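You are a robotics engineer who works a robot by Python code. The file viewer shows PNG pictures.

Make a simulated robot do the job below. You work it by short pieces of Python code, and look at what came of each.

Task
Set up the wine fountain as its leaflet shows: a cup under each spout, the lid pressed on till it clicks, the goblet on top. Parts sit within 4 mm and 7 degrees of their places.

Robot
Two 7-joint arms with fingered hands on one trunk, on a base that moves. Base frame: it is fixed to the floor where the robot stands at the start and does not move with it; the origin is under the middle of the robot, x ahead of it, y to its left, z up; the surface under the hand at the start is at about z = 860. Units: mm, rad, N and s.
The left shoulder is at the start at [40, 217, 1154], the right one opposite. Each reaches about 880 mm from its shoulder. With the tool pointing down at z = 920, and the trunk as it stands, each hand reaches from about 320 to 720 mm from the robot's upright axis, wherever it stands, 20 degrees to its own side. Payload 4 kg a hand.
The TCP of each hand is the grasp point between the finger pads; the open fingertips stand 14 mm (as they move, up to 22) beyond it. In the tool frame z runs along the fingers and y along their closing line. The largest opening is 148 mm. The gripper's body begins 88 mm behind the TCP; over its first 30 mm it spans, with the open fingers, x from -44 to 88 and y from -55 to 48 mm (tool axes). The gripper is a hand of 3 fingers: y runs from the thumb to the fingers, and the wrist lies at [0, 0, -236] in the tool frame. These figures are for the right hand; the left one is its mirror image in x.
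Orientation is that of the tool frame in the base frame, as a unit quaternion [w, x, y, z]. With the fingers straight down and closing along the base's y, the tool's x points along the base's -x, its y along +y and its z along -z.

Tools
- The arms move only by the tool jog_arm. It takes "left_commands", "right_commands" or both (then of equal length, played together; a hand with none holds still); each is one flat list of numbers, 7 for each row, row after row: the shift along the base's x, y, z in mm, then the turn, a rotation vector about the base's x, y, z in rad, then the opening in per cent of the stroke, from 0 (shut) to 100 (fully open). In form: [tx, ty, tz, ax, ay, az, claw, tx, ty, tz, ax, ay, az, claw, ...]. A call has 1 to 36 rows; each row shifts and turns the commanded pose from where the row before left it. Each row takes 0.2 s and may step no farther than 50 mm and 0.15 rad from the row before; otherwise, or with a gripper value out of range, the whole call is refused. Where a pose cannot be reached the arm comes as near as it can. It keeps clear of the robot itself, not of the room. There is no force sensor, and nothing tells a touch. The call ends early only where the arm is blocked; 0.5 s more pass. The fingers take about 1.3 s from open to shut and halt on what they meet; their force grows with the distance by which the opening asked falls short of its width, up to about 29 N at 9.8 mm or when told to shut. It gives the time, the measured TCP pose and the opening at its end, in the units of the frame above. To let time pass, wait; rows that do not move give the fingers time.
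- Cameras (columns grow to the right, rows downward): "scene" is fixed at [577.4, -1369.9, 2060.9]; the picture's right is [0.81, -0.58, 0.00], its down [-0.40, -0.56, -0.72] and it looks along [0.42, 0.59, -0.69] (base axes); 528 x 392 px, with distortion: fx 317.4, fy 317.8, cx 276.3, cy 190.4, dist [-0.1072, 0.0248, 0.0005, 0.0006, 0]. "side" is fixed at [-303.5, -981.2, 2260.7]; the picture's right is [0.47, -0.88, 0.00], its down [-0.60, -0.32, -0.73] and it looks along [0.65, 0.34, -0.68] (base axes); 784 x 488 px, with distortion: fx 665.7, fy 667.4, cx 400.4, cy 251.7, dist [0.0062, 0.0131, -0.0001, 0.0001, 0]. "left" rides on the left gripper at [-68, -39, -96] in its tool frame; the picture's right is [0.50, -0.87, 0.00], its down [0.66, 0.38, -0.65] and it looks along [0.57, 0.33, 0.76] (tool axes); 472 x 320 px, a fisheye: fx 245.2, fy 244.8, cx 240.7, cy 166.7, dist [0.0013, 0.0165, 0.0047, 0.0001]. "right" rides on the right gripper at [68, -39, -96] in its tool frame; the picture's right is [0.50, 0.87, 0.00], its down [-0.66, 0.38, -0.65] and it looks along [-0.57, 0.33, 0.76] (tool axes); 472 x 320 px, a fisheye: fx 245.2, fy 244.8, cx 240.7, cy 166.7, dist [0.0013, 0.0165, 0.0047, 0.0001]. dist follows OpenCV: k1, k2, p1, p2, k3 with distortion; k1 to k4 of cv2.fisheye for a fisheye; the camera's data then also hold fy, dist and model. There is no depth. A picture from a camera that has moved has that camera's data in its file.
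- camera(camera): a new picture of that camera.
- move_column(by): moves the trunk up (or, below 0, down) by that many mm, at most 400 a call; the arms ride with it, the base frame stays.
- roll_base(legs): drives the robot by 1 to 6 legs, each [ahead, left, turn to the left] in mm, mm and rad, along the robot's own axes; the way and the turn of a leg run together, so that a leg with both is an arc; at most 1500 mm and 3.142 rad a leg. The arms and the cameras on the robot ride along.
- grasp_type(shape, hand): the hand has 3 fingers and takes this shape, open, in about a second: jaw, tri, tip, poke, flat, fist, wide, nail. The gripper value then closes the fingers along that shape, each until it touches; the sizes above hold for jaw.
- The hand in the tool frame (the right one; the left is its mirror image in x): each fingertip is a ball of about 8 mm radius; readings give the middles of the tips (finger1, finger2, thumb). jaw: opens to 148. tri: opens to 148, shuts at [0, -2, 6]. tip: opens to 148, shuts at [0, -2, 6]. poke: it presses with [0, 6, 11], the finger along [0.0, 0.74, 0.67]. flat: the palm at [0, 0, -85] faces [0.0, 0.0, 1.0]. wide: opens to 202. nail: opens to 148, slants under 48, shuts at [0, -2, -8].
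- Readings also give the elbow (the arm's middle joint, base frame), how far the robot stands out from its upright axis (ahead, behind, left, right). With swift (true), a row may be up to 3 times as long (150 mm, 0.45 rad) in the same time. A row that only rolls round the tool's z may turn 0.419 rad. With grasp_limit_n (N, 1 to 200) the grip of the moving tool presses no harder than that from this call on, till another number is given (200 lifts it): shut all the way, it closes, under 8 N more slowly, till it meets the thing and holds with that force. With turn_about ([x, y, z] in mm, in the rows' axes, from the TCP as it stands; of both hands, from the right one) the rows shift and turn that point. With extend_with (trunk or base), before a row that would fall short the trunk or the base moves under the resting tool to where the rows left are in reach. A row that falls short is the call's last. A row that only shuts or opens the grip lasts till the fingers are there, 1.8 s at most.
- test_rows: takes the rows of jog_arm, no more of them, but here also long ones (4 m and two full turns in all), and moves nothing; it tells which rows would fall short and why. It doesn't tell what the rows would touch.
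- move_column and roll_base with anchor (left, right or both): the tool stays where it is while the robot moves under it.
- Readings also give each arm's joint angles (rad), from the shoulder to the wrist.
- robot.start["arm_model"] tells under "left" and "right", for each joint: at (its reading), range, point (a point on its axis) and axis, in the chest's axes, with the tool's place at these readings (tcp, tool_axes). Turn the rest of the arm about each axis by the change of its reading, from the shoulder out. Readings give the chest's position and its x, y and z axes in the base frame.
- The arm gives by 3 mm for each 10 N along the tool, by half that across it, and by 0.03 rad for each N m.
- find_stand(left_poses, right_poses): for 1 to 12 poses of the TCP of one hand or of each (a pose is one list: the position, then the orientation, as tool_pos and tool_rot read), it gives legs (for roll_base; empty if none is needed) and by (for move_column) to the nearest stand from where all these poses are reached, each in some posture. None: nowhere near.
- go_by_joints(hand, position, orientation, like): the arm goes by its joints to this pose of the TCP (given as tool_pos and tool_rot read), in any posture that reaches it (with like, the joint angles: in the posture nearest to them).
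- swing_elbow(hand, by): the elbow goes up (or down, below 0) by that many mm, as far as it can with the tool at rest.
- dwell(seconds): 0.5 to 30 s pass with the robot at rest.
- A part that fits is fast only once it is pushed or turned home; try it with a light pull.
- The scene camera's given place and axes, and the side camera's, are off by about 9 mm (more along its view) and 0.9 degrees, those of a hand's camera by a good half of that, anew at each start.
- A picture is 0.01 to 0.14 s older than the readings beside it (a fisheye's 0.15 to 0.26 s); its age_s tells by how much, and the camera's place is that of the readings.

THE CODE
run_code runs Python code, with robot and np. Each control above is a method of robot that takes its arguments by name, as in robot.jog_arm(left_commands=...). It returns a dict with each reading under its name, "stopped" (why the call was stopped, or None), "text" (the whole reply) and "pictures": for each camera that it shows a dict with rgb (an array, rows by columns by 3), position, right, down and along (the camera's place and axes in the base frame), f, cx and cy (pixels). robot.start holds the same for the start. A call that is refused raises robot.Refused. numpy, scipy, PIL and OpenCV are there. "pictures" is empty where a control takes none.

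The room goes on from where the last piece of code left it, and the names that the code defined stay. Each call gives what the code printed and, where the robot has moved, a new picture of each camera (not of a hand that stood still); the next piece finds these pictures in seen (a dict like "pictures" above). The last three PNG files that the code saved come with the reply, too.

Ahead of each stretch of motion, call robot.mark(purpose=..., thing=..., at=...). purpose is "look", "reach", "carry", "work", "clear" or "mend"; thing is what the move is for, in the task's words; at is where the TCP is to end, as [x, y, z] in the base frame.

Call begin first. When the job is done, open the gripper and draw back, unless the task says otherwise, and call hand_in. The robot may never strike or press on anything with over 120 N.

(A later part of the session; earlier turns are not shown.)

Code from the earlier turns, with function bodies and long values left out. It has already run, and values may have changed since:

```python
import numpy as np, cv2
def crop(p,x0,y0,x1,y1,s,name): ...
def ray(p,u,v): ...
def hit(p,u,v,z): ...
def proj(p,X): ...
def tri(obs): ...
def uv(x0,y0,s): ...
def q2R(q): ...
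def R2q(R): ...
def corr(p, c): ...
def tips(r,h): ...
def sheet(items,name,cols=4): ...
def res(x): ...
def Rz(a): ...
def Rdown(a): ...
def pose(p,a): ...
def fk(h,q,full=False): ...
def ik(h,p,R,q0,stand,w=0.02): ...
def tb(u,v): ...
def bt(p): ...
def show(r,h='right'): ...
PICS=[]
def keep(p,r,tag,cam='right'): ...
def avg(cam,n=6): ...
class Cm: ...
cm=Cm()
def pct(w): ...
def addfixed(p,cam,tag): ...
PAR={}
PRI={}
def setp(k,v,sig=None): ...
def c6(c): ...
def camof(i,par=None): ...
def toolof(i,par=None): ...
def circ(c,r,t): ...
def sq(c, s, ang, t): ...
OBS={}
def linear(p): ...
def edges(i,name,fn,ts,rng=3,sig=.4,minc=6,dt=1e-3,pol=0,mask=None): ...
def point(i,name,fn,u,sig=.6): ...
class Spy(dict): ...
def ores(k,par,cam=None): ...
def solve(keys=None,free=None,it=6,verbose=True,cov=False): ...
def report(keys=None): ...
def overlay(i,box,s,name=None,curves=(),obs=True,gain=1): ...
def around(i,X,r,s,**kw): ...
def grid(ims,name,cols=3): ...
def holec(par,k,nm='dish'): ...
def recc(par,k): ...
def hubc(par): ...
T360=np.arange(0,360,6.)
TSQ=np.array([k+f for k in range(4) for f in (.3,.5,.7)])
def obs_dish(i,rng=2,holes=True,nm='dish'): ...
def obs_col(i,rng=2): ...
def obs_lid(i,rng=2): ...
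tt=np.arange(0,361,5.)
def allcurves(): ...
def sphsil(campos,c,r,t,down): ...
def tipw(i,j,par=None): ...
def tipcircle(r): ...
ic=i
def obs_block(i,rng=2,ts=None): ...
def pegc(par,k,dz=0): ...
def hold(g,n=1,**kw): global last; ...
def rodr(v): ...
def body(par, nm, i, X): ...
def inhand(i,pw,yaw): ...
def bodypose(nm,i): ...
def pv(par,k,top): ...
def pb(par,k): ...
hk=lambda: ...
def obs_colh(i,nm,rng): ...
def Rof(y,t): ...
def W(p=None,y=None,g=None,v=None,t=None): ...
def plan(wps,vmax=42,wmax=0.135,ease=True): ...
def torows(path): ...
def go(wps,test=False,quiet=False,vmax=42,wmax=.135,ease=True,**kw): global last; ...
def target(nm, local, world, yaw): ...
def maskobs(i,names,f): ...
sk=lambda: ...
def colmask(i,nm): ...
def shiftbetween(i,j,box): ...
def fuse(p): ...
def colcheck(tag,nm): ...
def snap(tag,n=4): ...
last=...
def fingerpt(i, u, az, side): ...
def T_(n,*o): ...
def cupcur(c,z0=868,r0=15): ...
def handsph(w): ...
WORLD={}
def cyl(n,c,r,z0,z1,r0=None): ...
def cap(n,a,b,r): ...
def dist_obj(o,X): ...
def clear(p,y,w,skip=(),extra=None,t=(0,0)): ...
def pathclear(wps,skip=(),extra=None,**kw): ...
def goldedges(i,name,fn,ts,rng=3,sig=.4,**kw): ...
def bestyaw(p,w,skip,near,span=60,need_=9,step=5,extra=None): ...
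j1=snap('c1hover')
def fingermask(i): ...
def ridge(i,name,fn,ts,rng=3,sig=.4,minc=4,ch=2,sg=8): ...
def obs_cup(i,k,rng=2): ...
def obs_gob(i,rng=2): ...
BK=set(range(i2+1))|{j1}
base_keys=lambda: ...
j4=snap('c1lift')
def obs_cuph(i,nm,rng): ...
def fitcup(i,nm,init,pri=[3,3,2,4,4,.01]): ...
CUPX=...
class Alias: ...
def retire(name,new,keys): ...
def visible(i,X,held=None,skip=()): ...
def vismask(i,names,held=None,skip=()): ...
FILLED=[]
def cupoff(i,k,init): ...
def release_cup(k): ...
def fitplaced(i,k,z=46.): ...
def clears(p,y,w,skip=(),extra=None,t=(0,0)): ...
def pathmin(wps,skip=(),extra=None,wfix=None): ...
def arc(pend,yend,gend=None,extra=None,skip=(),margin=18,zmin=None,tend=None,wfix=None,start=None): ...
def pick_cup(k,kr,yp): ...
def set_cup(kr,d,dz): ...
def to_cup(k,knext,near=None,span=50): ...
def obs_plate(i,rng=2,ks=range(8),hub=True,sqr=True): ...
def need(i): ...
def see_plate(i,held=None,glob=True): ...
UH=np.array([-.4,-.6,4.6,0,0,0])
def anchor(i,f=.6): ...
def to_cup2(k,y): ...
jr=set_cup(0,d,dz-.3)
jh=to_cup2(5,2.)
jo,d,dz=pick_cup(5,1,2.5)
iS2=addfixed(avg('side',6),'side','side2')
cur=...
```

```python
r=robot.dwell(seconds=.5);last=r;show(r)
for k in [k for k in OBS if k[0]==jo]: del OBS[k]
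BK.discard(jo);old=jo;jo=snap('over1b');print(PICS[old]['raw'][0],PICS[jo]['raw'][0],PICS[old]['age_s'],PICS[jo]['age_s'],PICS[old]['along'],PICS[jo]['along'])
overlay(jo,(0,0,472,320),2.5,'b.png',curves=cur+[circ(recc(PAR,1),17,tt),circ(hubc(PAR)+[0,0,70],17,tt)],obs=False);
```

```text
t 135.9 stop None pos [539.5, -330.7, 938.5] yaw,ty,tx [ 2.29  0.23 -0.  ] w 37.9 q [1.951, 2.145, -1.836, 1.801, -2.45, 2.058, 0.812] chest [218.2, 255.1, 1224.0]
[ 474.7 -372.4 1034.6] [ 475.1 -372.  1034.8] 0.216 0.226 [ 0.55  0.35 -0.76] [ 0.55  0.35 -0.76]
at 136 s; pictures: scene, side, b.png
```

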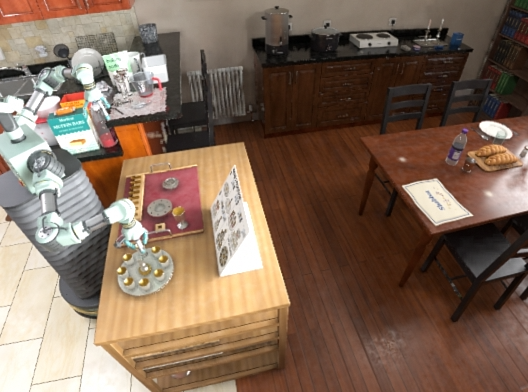

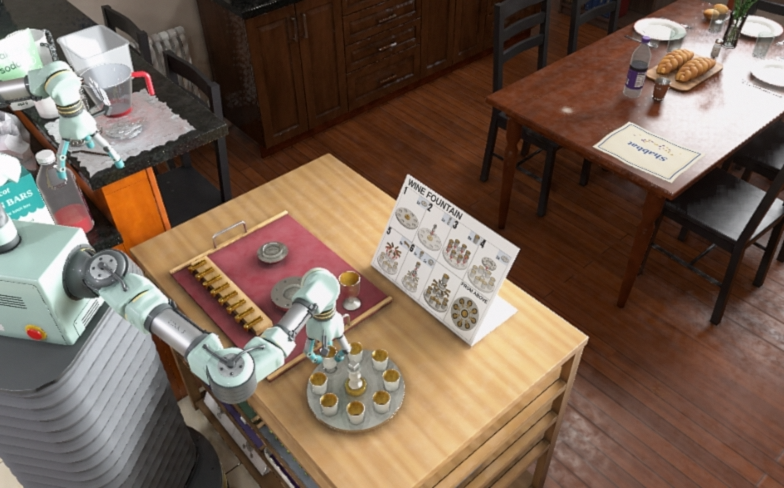

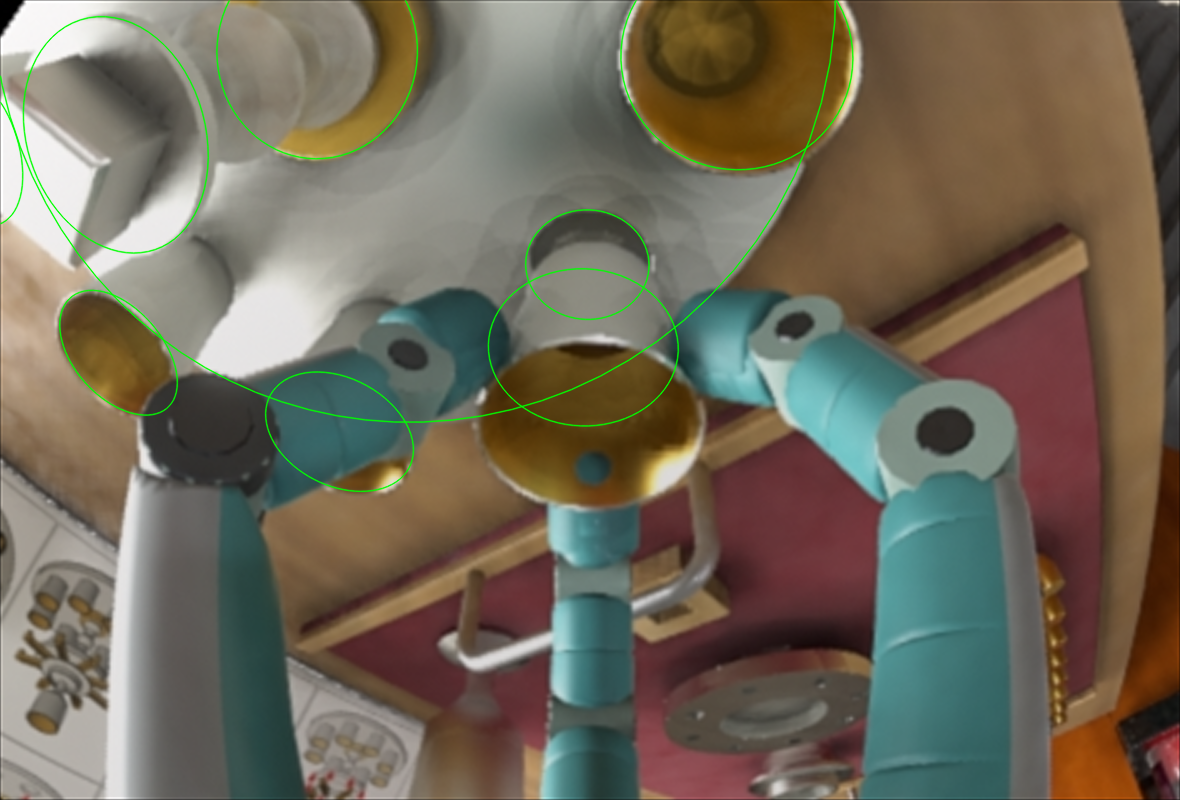

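```python
_snap=snap
def snap(tag,n=4,wait=True):
    global last
    if wait: last=robot.dwell(seconds=.5)
    i=_snap(tag,n);PRI['n%d'%i]=(np.zeros(6),np.array([.6,.6,.6,.09,.09,.08]));return i
see_plate(jo,CUPX);d,b=cupoff(jo,1,UH);O,R_=bodypose('u%d'%jo,jo);dz=O[2]-PAR['plate'][2]-43.;print(dz,PAR['n%d'%jo])
def set_cup(kr,d,dz):
    go([W(cm.p+[-d[0],-d[1],-dz+12],v=12),W(cm.p+[-d[0],-d[1],-dz],v=6)])
    robot.mark(purpose='clear',thing='cup',at=[*map(float,cm.p[:2]),float(cm.p[2]+30)])
    go([W(g=pct(51))],quiet=True)
    c=recc(PAR,kr);cyl('p%d'%kr,c,21.8,870,919.5,15);FILLED.append(kr)
    i=snap('rel%d'%kr,wait=False);see_plate(i,None,glob=False);BK.discard(i);fitplaced(i,kr,43);return i
jr=set_cup(1,d,dz)
print(PAR['dish'],PAR['dishD'])
grid([around(i,PAR['dish'][:3]-[0,0,10],r_,600/2/r_,obs=False,gain=1.2,curves=[circ(PAR['dish'][:3]-[0,0,h],PAR['dishD'][0],np.arange(170,300,5.)) for h in (0,10,20)]) for i,r_ in [(jo,60),(j4,75),(j1,75),(6,35),(jr,60),(ic,75)]],'a.png')
```

```text
in hand [-0.14 -1.09  6.08 -0.33 -0.17  0.  ] base-recess [-0.76  0.75 15.89] lean [0.03 0.39]
24.993662564456145 [ 0.37 -0.33 -0.89  0.   -0.01 -0.01]
t 137.3 pos [540.9, -331.4, 913.4] yaw 2.5 w 37.9 err [-0.97  1.92  0.16] [-0.    0.23 -0.21] q [ 1.99  2.15 -1.92  1.77 -2.44  1.99  0.84] chest 1224.0
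  placed 1 rim-recess [-0.02 -0.85 43.15] n 39
[ 701.5  -109.76  902.09   16.16] [62.85 30.5  49.88  8.1 ]
at 138 s; pictures: scene, right, side, a.png
```

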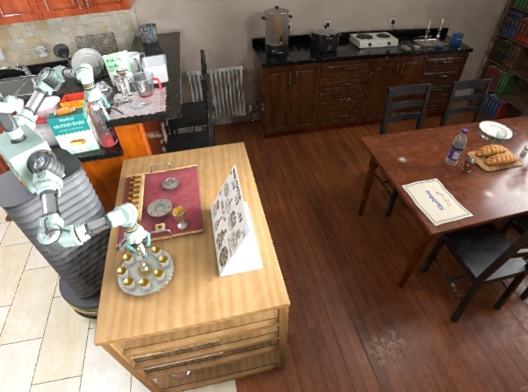

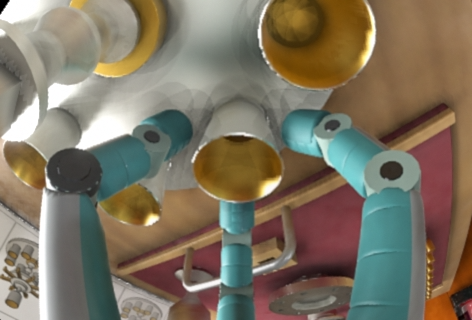

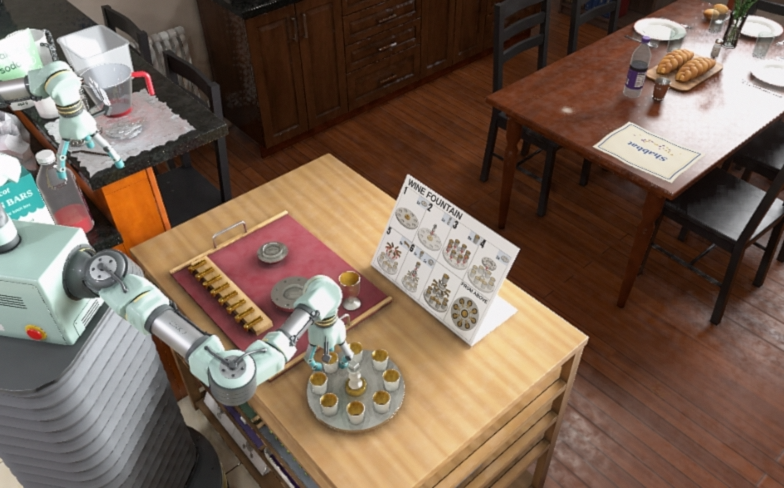

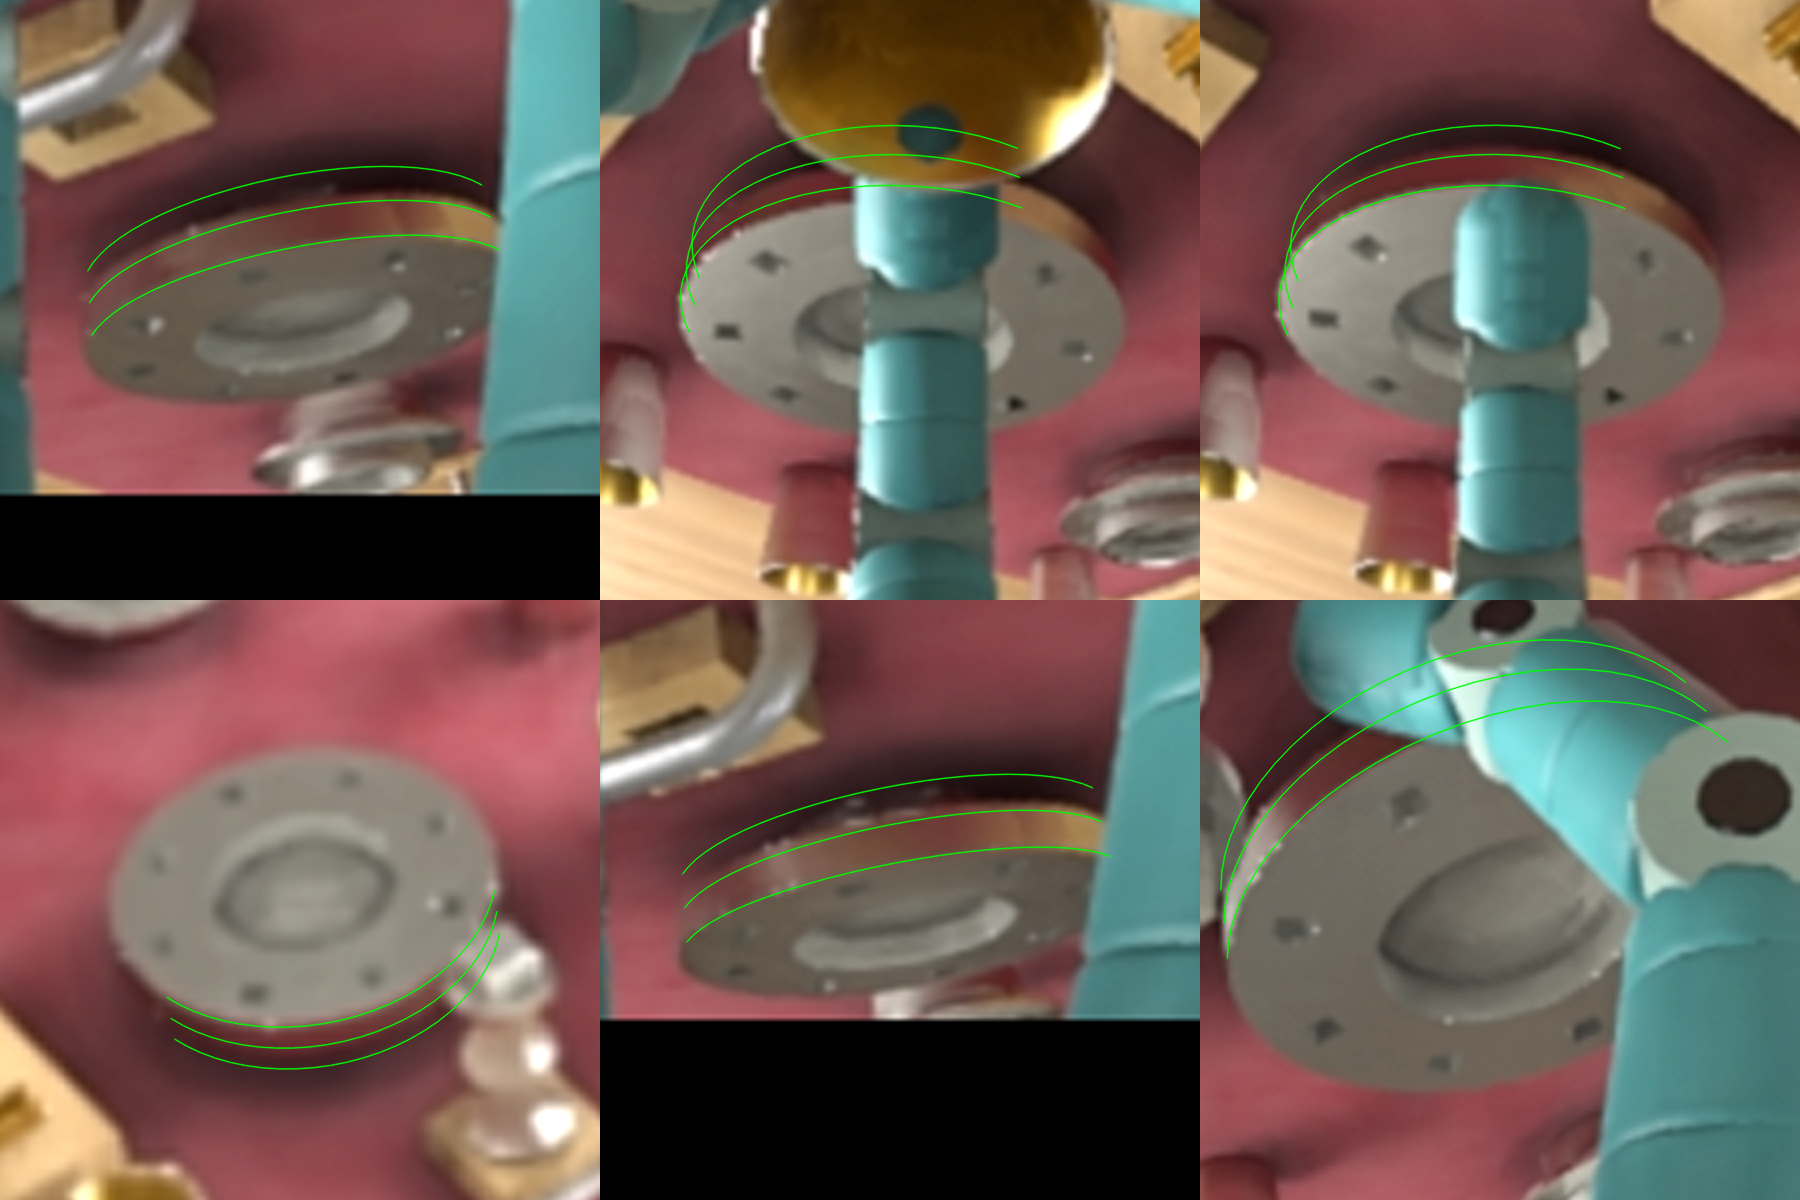

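```python
cyl('dish',PAR['dish'],63,890,902.5);cyl('dishboss',PAR['dish'],32,866,890)
D=PAR['dish'].copy()
print([(y,round(clear([D[0],D[1],902],y,148,['dish'])[0])) for y in range(-40,50,10)])
robot.mark(purpose='reach',thing='dish',at=[float(D[0]),float(D[1]),902])
s0=cm.p+[0,0,32];wp,cc=arc([D[0],D[1],945],0,100,start=s0);print(cc,[w_['p'].round() for w_ in wp])
go([W(s0,v=20)]+wp,grasp_limit_n=200);k1=snap('dishhov')
for rng in (3,2,1.5):
    obs_dish(k1,rng);vismask(k1,['dishO','dh'],None,['dish','dishboss']);solve([k for k in sk() if k[0]==k1],['n%d'%k1],verbose=False)
BK.add(k1);solve(base_keys(),verbose=False,it=3);print(PAR['dish'],PAR['dishD'],PAR['cam_right'],PAR['n%d'%k1],toolof(k1)[0]-cm.p)
overlay(k1,(110,20,370,240),4.5,'a.png');
```

```text
[(-40, 14), (-30, 7), (-20, 6), (-10, 9), (0, 15), (10, 14), (20, 15), (30, 18), (40, 24)]
(np.float64(17.7), 'p1') [array([ 559., -309.,  965.]), array([ 684., -134.,  965.]), array([ 702., -110.,  945.])]
t 141.9 pos [701.8, -107.4, 945.3] yaw 0.0 w 147.6 err [0.3  2.36 0.3 ] [0.11 0.   0.11] q [ 2.03  1.5  -2.19  1.94 -2.12  1.69  1.79] chest 1222.6
[ 701.58 -109.72  902.08   16.17] [62.84 30.5  49.91  8.21] [ 1.9  -2.93  5.27  0.26  0.07 -0.25] [-0.25 -0.41  0.05 -0.03 -0.1  -0.01] [0.1  1.71 0.55]
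at 142 s; pictures: scene, right, side, a.png
```

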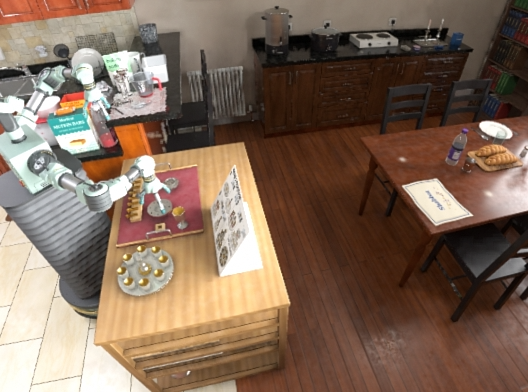

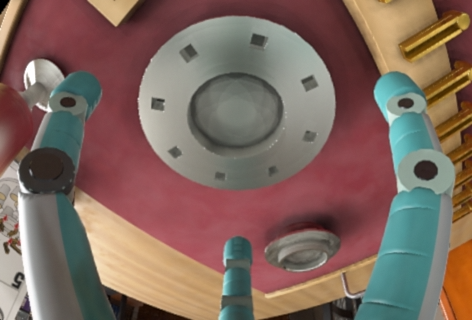

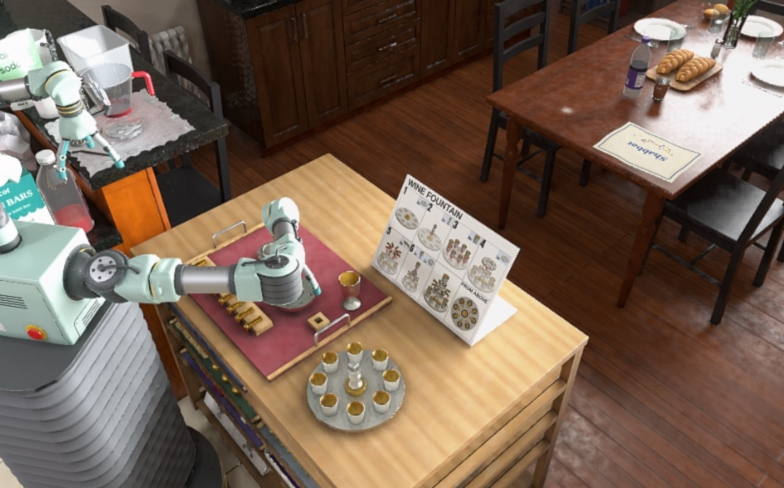

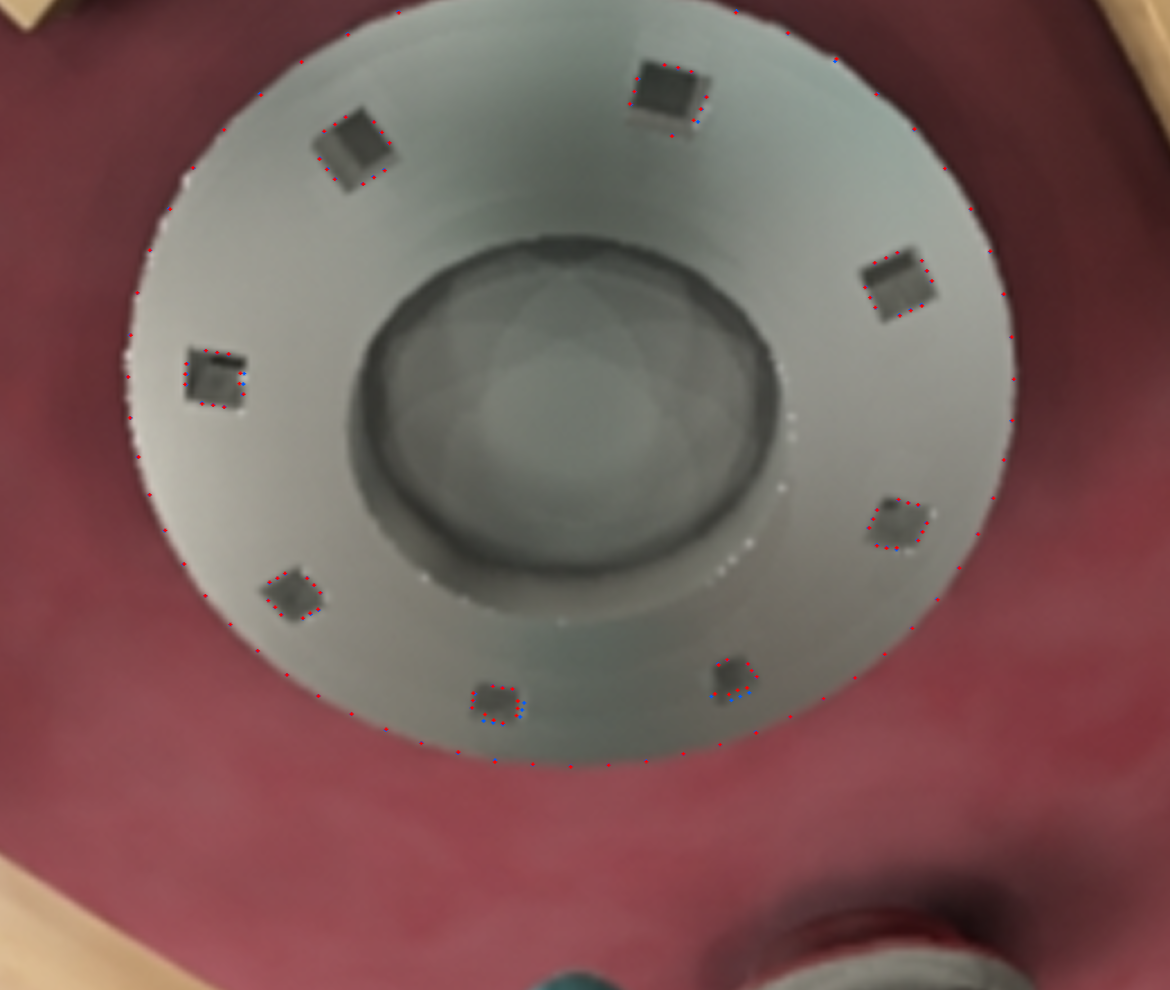

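```python
anchor(k1,.8)
go([W([PAR['dish'][0]+.3,PAR['dish'][1]+.5,902.3],v=18)])
hold(0,grasp_limit_n=6);hold(0,n=2,grasp_limit_n=22)
robot.mark(purpose='carry',thing='dish',at=[519,-420,996])
go([W(cm.p+[0,0,40],v=20)]);k2=snap('dishlift')
def obs_dishh(i,nm,rng):
    edges(i,'h_dO',lambda p,t:body(p,nm,i,circ([0,0,0],p['dishD'][0],t)),T360,rng,sig=.6)
    for k in range(8):
        a=np.radians(45*k)
        edges(i,'h_d%d'%k,lambda p,t,k=k,a=a:body(p,nm,i,sq([p['dishD'][2]*np.cos(a),p['dishD'][2]*np.sin(a),0],p['dishD'][3],45*k,t)),TSQ,min(rng,2.5),minc=3,sig=.6)
def fitdish(i,nm,init,rngs=(6,3,2,1.5)):
    setp(nm,init,[4,4,4,4,4,4])
    for rng in rngs: obs_dishh(i,nm,rng);solve([k for k in hk() if k[0]==i],[nm],verbose=False)
    print('  dish in hand',PAR[nm]);return PAR[nm]
fitdish(k2,'d1',[0,0,0,0,0,16.17])
overlay(k2,(80,30,400,270),4,'a.png');
```

```text
t 143.8 pos [702.9, -106.9, 901.2] yaw 0.0 w 147.5 err [ 1.02  2.32 -1.1 ] [0.11 0.11 0.11] q [ 1.91  1.48 -2.22  1.91 -2.08  1.5   1.87] chest 1222.6
t 145.9 stop None pos [703.4, -108.5, 901.5] yaw,ty,tx [0.11 0.   0.11] w 122.3 q [1.909, 1.478, -2.218, 1.913, -2.086, 1.503, 1.871] chest [218.3, 256.9, 1222.6]
   tips [[59.8, 34.7, 6.2], [-58.2, 32.3, 5.7], [0.6, -69.0, 6.1]] (array([ 1.5 , -0.76]), np.float64(68.24185143656787), np.float64(6.0))
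t 146.5 stop None pos [701.9, -109.5, 901.5] yaw,ty,tx [0.11 0.   0.11] w 120.4 q [1.909, 1.48, -2.218, 1.915, -2.087, 1.504, 1.871] chest [218.4, 256.9, 1222.6]
   tips [[59.3, 33.9, 5.9], [-56.6, 33.5, 5.5], [-0.4, -68.3, 6.3]] (array([ 1.47, -0.86]), np.float64(67.47081327183591), np.float64(5.8999999999999995))
t 147.7 pos [702.0, -108.8, 943.1] yaw 0.0 w 119.9 err [0.12 0.42 0.8 ] [0.11 0.   0.11] q [ 1.99  1.51 -2.15  1.94 -2.12  1.68  1.79] chest 1222.6
  dish in hand [-0.22 -1.06 -0.15  0.05  0.06 15.94]
at 148 s; pictures: scene, right, side, a.png
```

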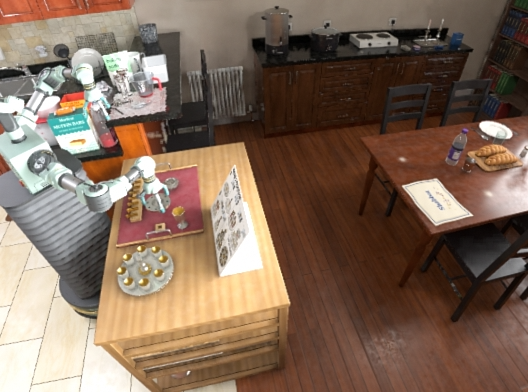

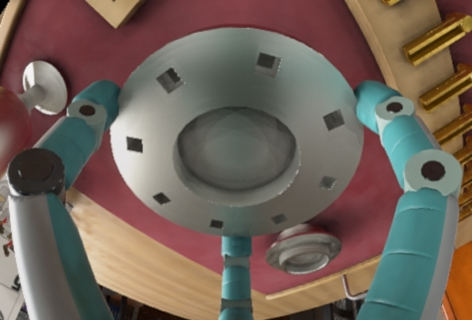

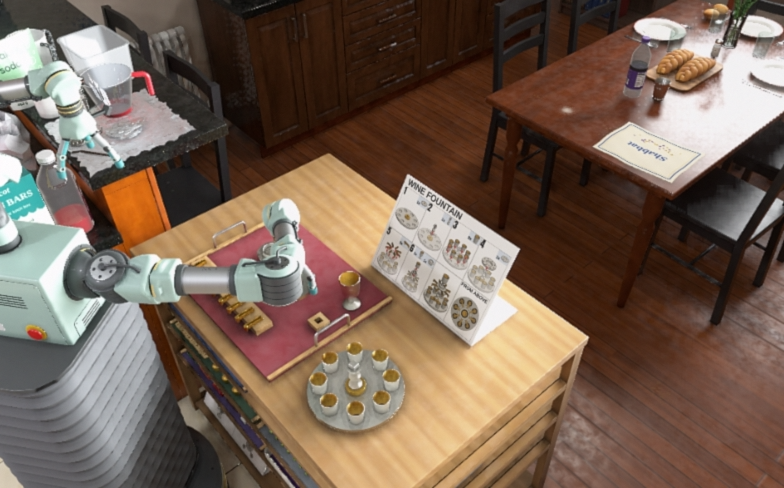

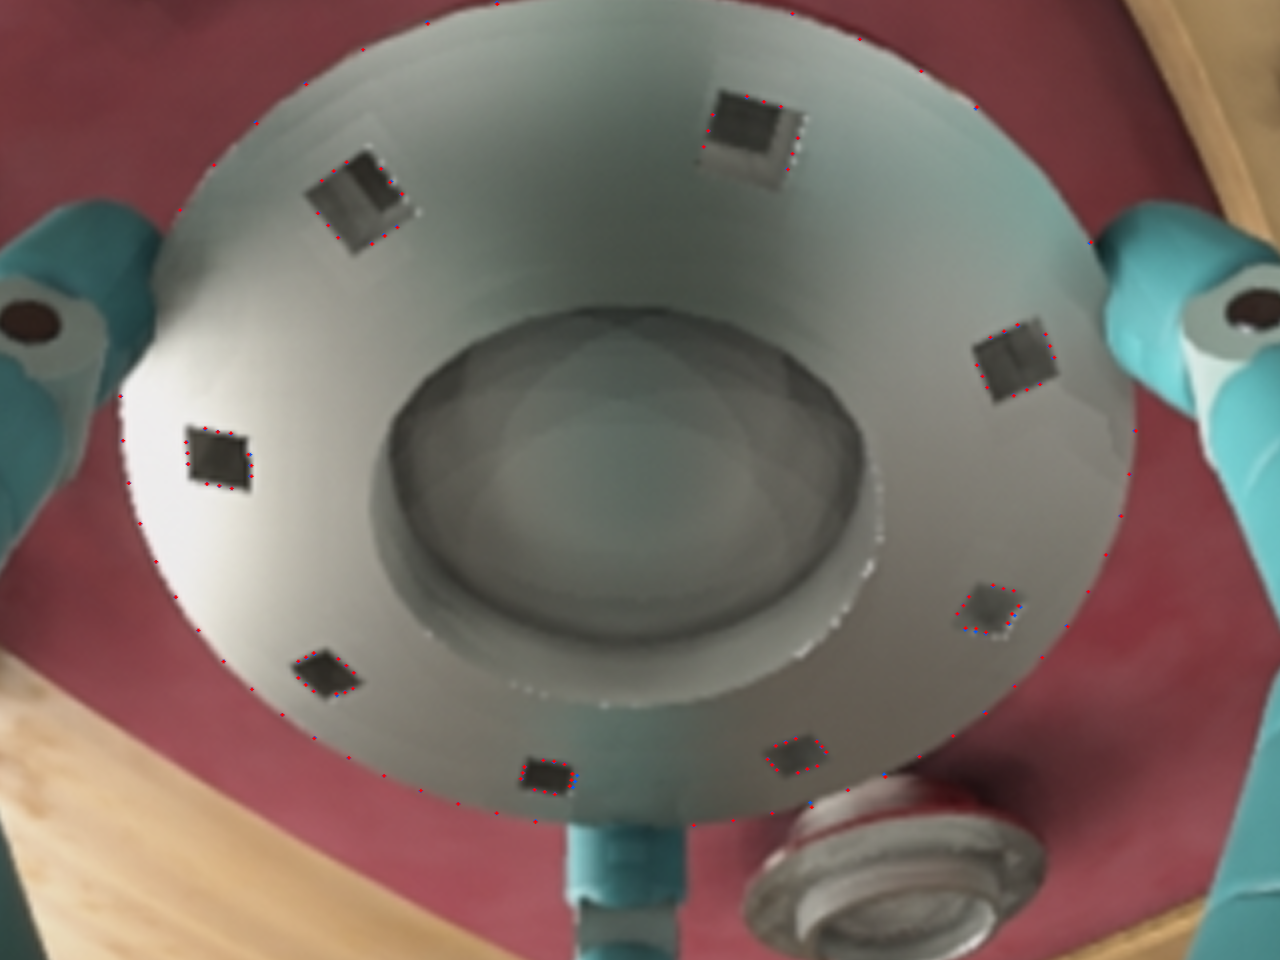

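```python
del WORLD['dish'],WORLD['dishboss']
DISHX=np.array([[55*np.cos(a),55*np.sin(a),6,9] for a in np.arange(0,6.28,.3)]+[[r_*np.cos(a),r_*np.sin(a),28,8] for a in np.arange(0,6.28,.5) for r_ in (10,24)]+[[0,0,28,8]])
print(PAR['plate'],hubc(PAR))
p,y,t=target('d1',[0,0,0],hubc(PAR)+[0,0,83.3+36+8],PAR['plate'][3]);t=np.zeros(2);print(p,y)
wp,cc=arc(p,y,0,extra=DISHX,wfix=121,zmin=1035,margin=20);print(cc,[w_['p'].round() for w_ in wp])
go(wp);k3=snap('dishover')
overlay(k3,(0,0,472,320),2.5,'a.png',curves=[circ(PAR['plate'],PAR['plateD'][0],tt)]+[circ(PAR['p%d'%k],20.7,tt) for k in range(8)]);
```

```text
[ 518.94 -420.28  875.93   30.98] [ 518.94 -420.28  890.07]
[ 518.88 -419.2  1017.52] 15.042047635071727
(np.float64(6.5), 'colpeg') [array([ 631., -229., 1035.]), array([ 532., -397., 1035.]), array([ 519., -419., 1018.])]
t 150.9 pos [519.2, -420.4, 1017.1] yaw 15.0 w 120.0 err [ 0.32 -1.2  -0.42] [ 0.08  0.24 -0.11] q [ 1.66  2.09 -1.48  1.46 -2.38  2.15  0.23] chest 1221.8
at 151 s; pictures: scene, right, side, a.png
```

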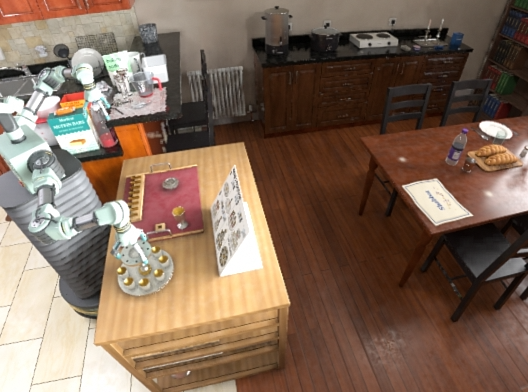

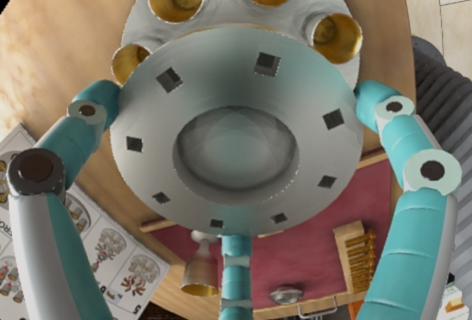

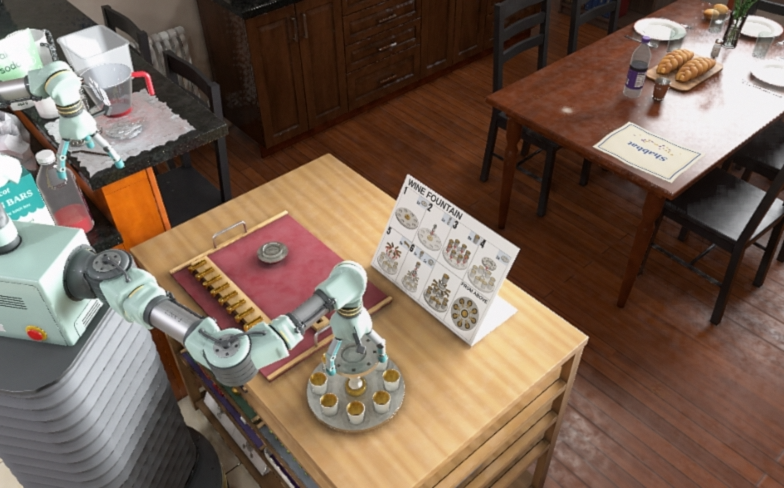

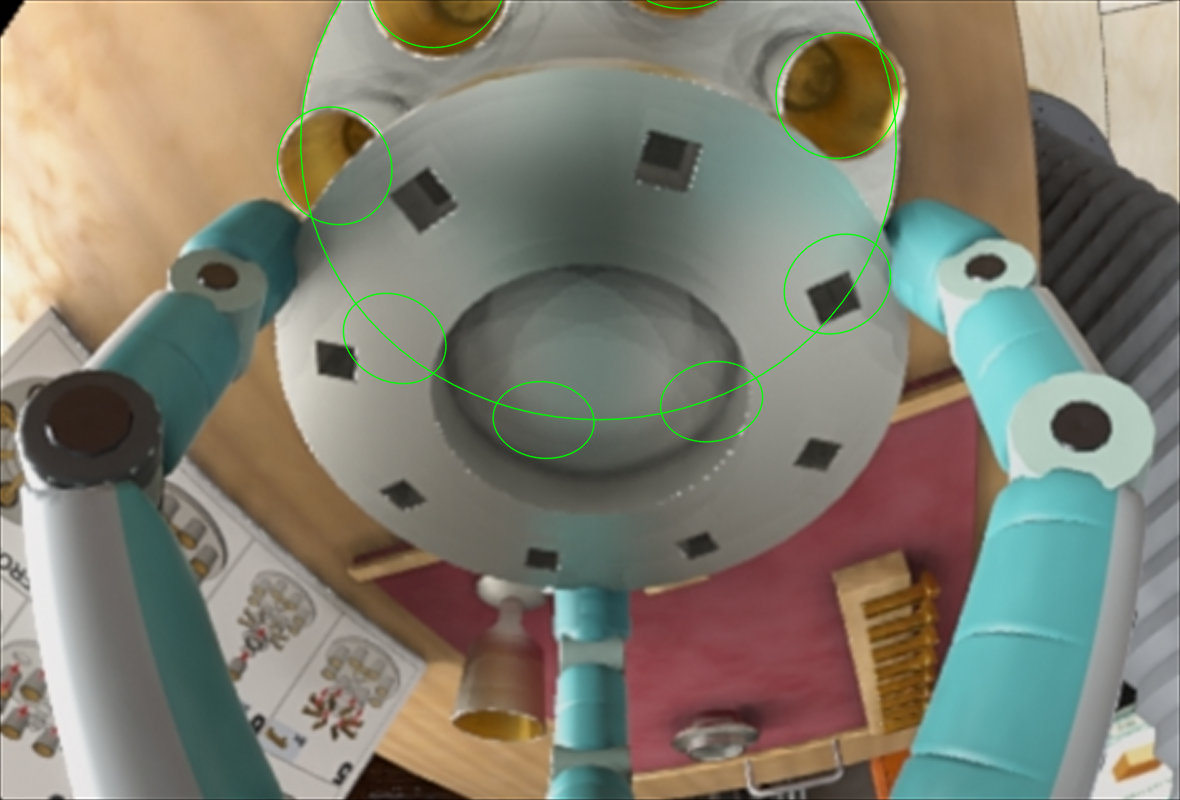

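```python
setp('pz',[42.8]);
for k in range(8): setp('q%d'%k,[0,0],[1,1])
def pc(par,k): return recc(par,k)+[*par['q%d'%k],par['pz'][0]]
rel={}
for i,p in enumerate(PICS):
    if p['tag'].startswith('rel'): rel[int(p['tag'][3:])]=i
def see_cups(i,ks,rng,held=None,own=None):
    for k in ks:
        ridge(i,'q%d'%k,lambda p,t,k=k:circ(pc(p,k),p['cupD'][1],t),np.arange(0,360,10.),rng,sig=.9,minc=6)
        if (i,'q%d'%k) in OBS: vismask(i,['q%d'%k],held,['p%d'%k])
seq=[5,4,6,3,7,2,0,1]
for k,i in rel.items():
    OBS.pop((i,'p%d'%k),None);BK.add(i);PRI['n%d'%i]=(np.zeros(6),np.array([.6,.6,.6,.09,.09,.08]))
solve(base_keys(),verbose=False,it=2)
for rng in (3,2,1.5):
    for k,i in rel.items(): see_cups(i,seq[:seq.index(k)+1],rng)
    see_cups(k3,range(8),rng+1,DISHX);edges(k3,'plO',lambda p,t:circ(p['plate'],p['plateD'][0],t),np.arange(0,360,3.),rng,sig=1.2);vismask(k3,['plO'],DISHX,['plate']);BK.add(k3)
    maskobs(k3,['plO','q'],lambda u:(u[:,1]<90)&(np.hypot((u[:,0]-236)/128,(u[:,1]-131)/107)>1.02))
    solve(base_keys(),verbose=False,it=2)
print(PAR['plate'],PAR['plateD'],PAR['pz'],[PAR['q%d'%k] for k in range(8)],PAR['cam_right'],PAR['n%d'%k3])
fitdish(k3,'d2',PAR['d1'],(2,1.5));O,R_=bodypose('d2',k3);dd=O+R_@[0,0,-36]-hubc(PAR)-[0,0,83.3];print('dish foot - peg top',dd,np.degrees(R_[:2,2]),np.degrees(np.arctan2(R_[1,0],R_[0,0])))
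overlay(k3,(100,0,380,100),5,'a.png');
iS3=addfixed(avg('side',6),'side','side3');around(iS3,hubc(PAR)+[0,0,80],55,8,name='b.png',obs=False);
```

```text
[ 518.1  -420.19  876.3    31.03] [121.61  89.69  16.99  25.69  18.01  14.06] [42.07] [array([ 0.37, -0.48]), array([ 0.49, -0.58]), array([0.7 , 0.44]), array([ 0.87, -0.54]), array([ 0.97, -0.67]), array([0.08, 0.15]), array([-0.64, -0.86]), array([ 0.61, -0.94])] [ 2.03 -3.47  5.16  0.28  0.07 -0.27] [ 0.48  0.15 -0.31  0.01 -0.02 -0.01]
  dish in hand [-0.77 -1.37 -0.73  0.04  0.13 16.07]
dish foot - peg top [ 0.22 -1.78  6.67] [ 0.39 -0.04] 30.92017209735156
at 151 s; pictures: a.png, b.png
```

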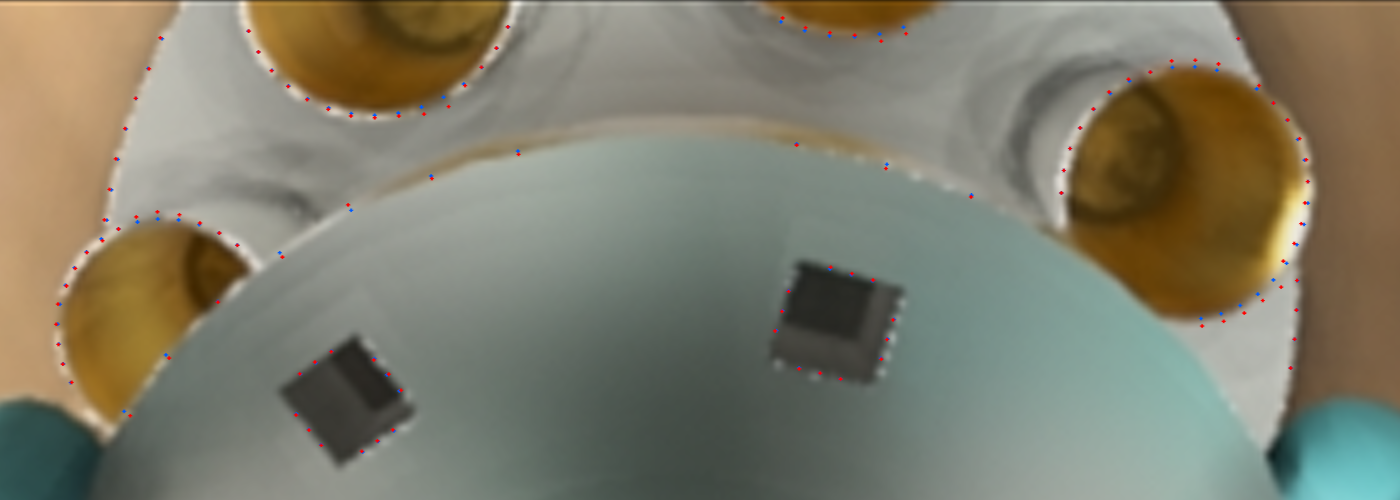

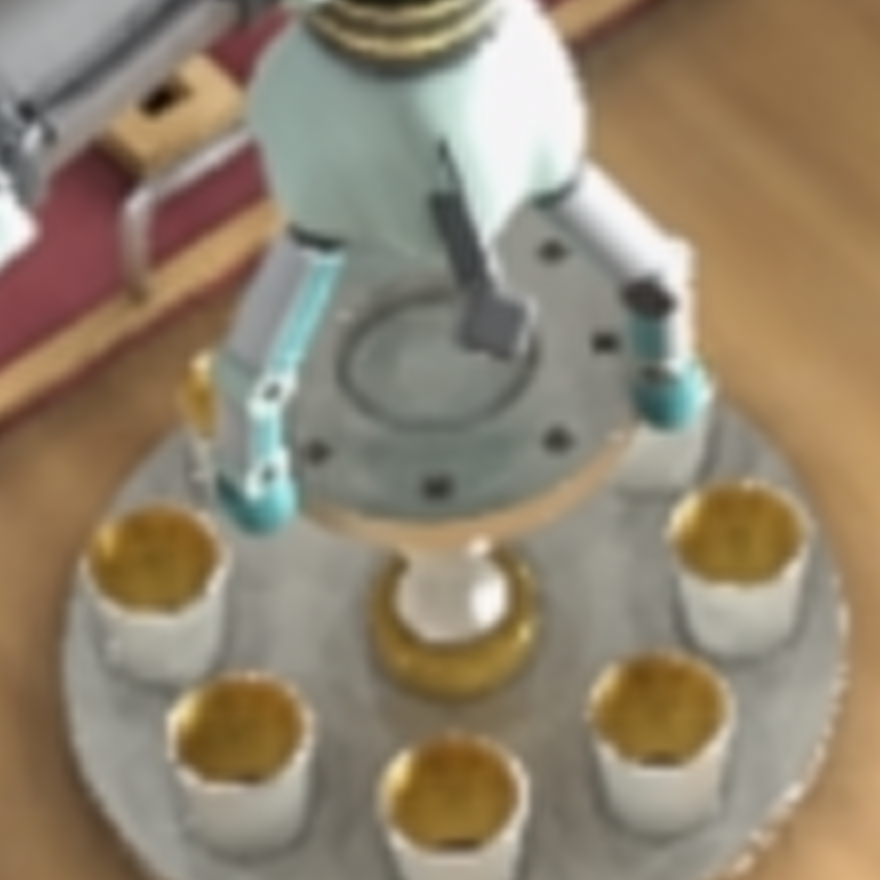

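```python
def dishcheck(tag,init):
    i=snap(tag);nm='d%d'%i
    for rng in (3,2):
        see_cups(i,range(8),rng+1,DISHX);edges(i,'plO',lambda p,t:circ(p['plate'],p['plateD'][0],t),np.arange(0,360,3.),rng,sig=1.2);vismask(i,['plO'],DISHX,['plate'])
        maskobs(i,['plO','q'],lambda u:(u[:,1]<90)&(np.hypot((u[:,0]-236)/128,(u[:,1]-131)/107)>1.02))
        solve([k for k in sk() if k[0]==i],['n%d'%i],verbose=False)
    b=fitdish(i,nm,init,(4,2,1.5));O,R_=bodypose(nm,i);dd=O+R_@[0,0,-36]-hubc(PAR)-[0,0,83.3]
    print('  dish foot - peg top',dd,'lean',np.degrees(R_[:2,2]),'yaw %.1f'%np.degrees(np.arctan2(R_[1,0],R_[0,0])),'top z %.1f'%O[2],'tcp-cmd',toolof(i)[0]-cm.p,'n',PAR['n%d'%i][:3]);return i,b,dd
print(toolof(k3)[0]-cm.p)
go([W(cm.p+[-.2,1.6,-3]),W(cm.p+[-.2,1.6,-11.7],v=3)]);k4,b,dd=dishcheck('dish1',PAR['d2'])
```

```text
[ 0.08 -1.27 -0.46]
t 152.6 pos [518.7, -418.5, 1005.4] yaw 15.0 w 120.0 err [ 0.02 -0.9  -0.42] [-0.03  0.23 -0.22] q [ 1.69  2.1  -1.52  1.48 -2.38  2.13  0.26] chest 1221.8
  dish in hand [-0.77 -1.46 -0.66 -0.04  0.14 15.98]
  dish foot - peg top [-0.25  0.35 -4.73] lean [0.39 0.04] yaw 30.8 top z 1004.9 tcp-cmd [-0.21 -0.61 -0.23] n [-0.16 -0.11 -0.05]
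at 153 s; pictures: scene, right, side
```

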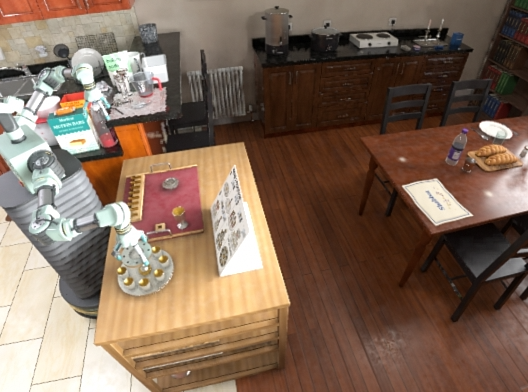

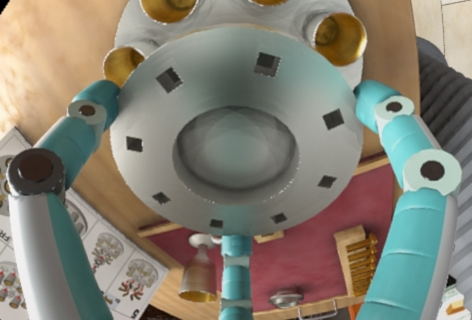

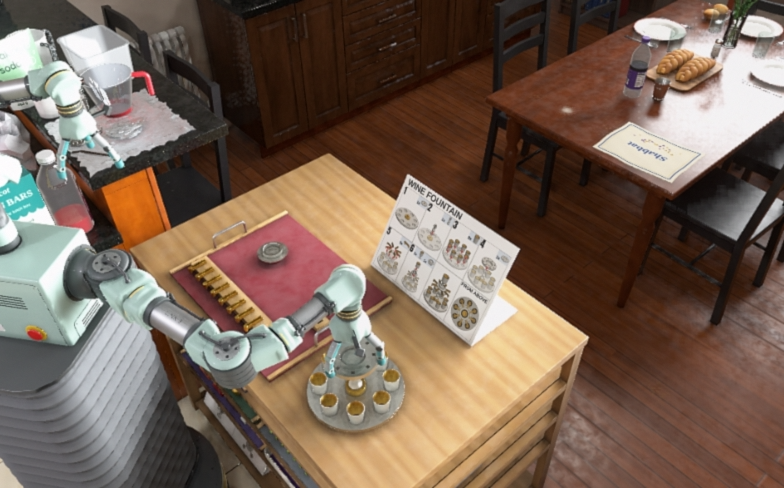

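```python
robot.mark(purpose='work',thing='dish',at=[518.5,-419,995])
go([W(cm.p+[0,0,-6.5],v=3.3)]);k5,b,dd=dishcheck('dish2',b)
```

```text
t 154.0 pos [518.3, -416.4, 1000.1] yaw 15.0 w 120.0 err [-0.38  1.2   0.78] [-0.03  0.23 -0.11] q [ 1.7   2.1  -1.54  1.48 -2.37  2.11  0.27] chest 1221.8
  dish in hand [-0.87 -1.34 -0.72  0.04  0.12 16.11]
  dish foot - peg top [ -0.15   0.6  -11.11] lean [0.35 0.03] yaw 30.9 top z 998.5 tcp-cmd [-0.01 -0.45 -0.06] n [ 0.08 -0.8  -0.86]
at 155 s; pictures: scene, right, side
```

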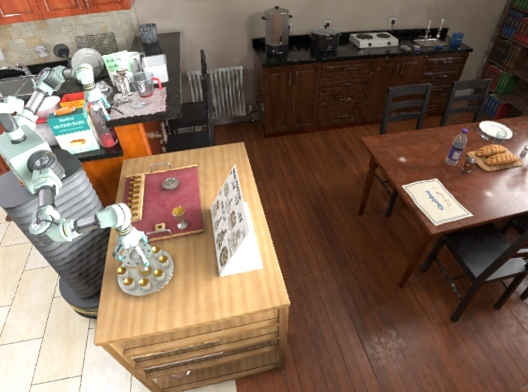

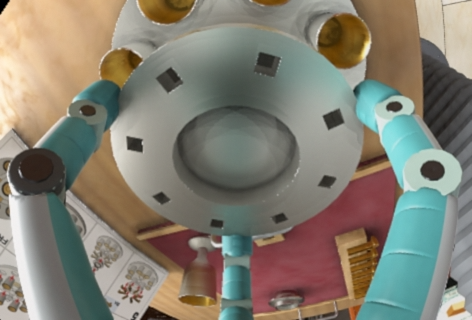

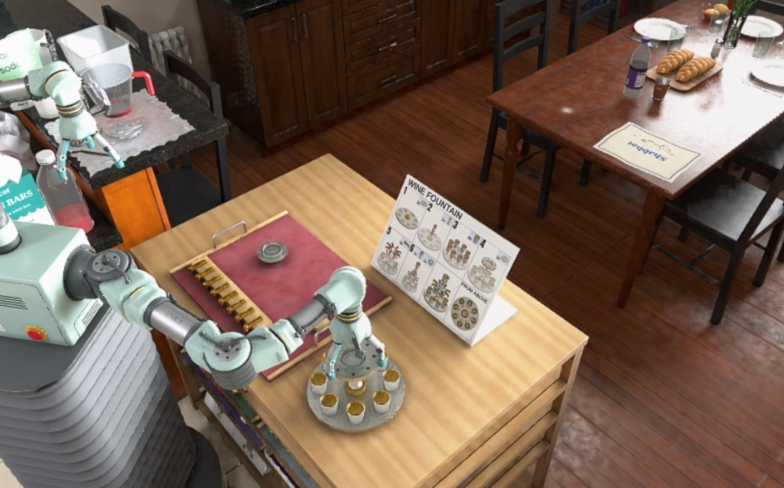

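```python
go([W(cm.p+[0,-.2,-8],v=2.7)]);k6,b,dd=dishcheck('dish3',b)
```

```text
t 155.5 pos [517.5, -418.0, 993.6] yaw 15.0 w 119.9 err [-1.18 -0.2   2.28] [-0.01  0.11 -0.11] q [ 1.72  2.1  -1.56  1.48 -2.37  2.09  0.27] chest 1222.2
  dish in hand [-0.84 -1.44 -0.33 -0.    0.13 16.11]
  dish foot - peg top [ -0.31   0.12 -16.47] lean [0.16 0.14] yaw 30.9 top z 993.2 tcp-cmd [-0.35 -0.57  2.19] n [ 0.64 -0.2  -0.35]
at 156 s; pictures: scene, right, side
```

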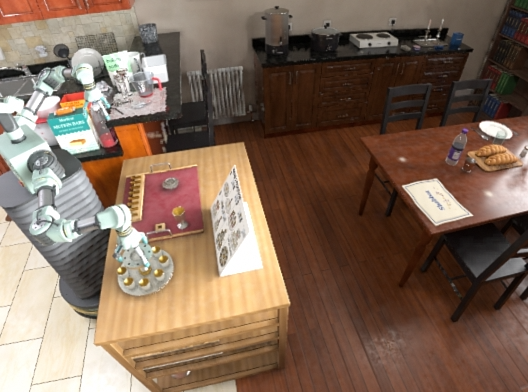

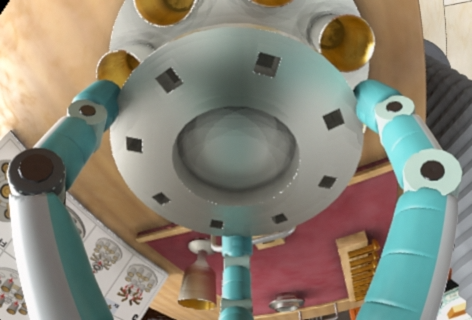

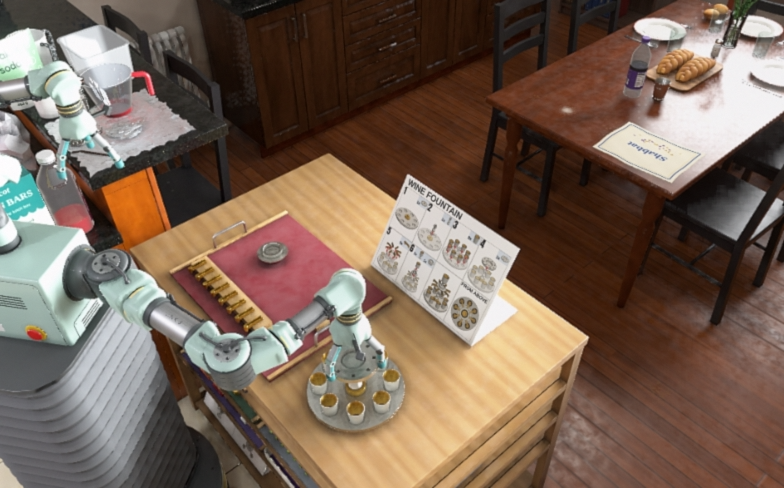

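```python
go([W(cm.p+[0,0,-4.5],v=2.3)]);k7,b,dd=dishcheck('dish4',b)
go([W(cm.p+[0,0,9.7],v=4)]);k8,b,dd=dishcheck('dish5',b)
```

```text
t 156.9 pos [517.8, -417.7, 993.1] yaw 15.0 w 119.9 err [-0.88  0.1   6.28] [-0.1  -0.13 -0.11] q [ 1.72  2.1  -1.57  1.48 -2.37  2.08  0.28] chest 1223.3
  dish in hand [-0.8  -1.45  0.15  0.16  0.13 16.15]
  dish foot - peg top [ -0.12   0.14 -16.59] lean [ 0.11 -0.06] yaw 31.0 top z 993.1 tcp-cmd [-0.22 -0.69  6.09] n [ 0.55 -0.23  0.08]
t 158.5 pos [517.5, -418.2, 997.5] yaw 15.0 w 120.0 err [-1.18 -0.4   0.98] [ 0.08  0.24 -0.1 ] q [ 1.7   2.1  -1.55  1.48 -2.36  2.09  0.27] chest 1222.1
  dish in hand [-0.87 -1.28 -0.73  0.04  0.13 16.16]
  dish foot - peg top [ -0.43   0.56 -14.06] lean [ 0.35 -0.06] yaw 31.0 top z 995.6 tcp-cmd [-0.27 -0.41 -0.19] n [ 0.46  0.08 -0.32]
at 159 s; pictures: scene, side
```

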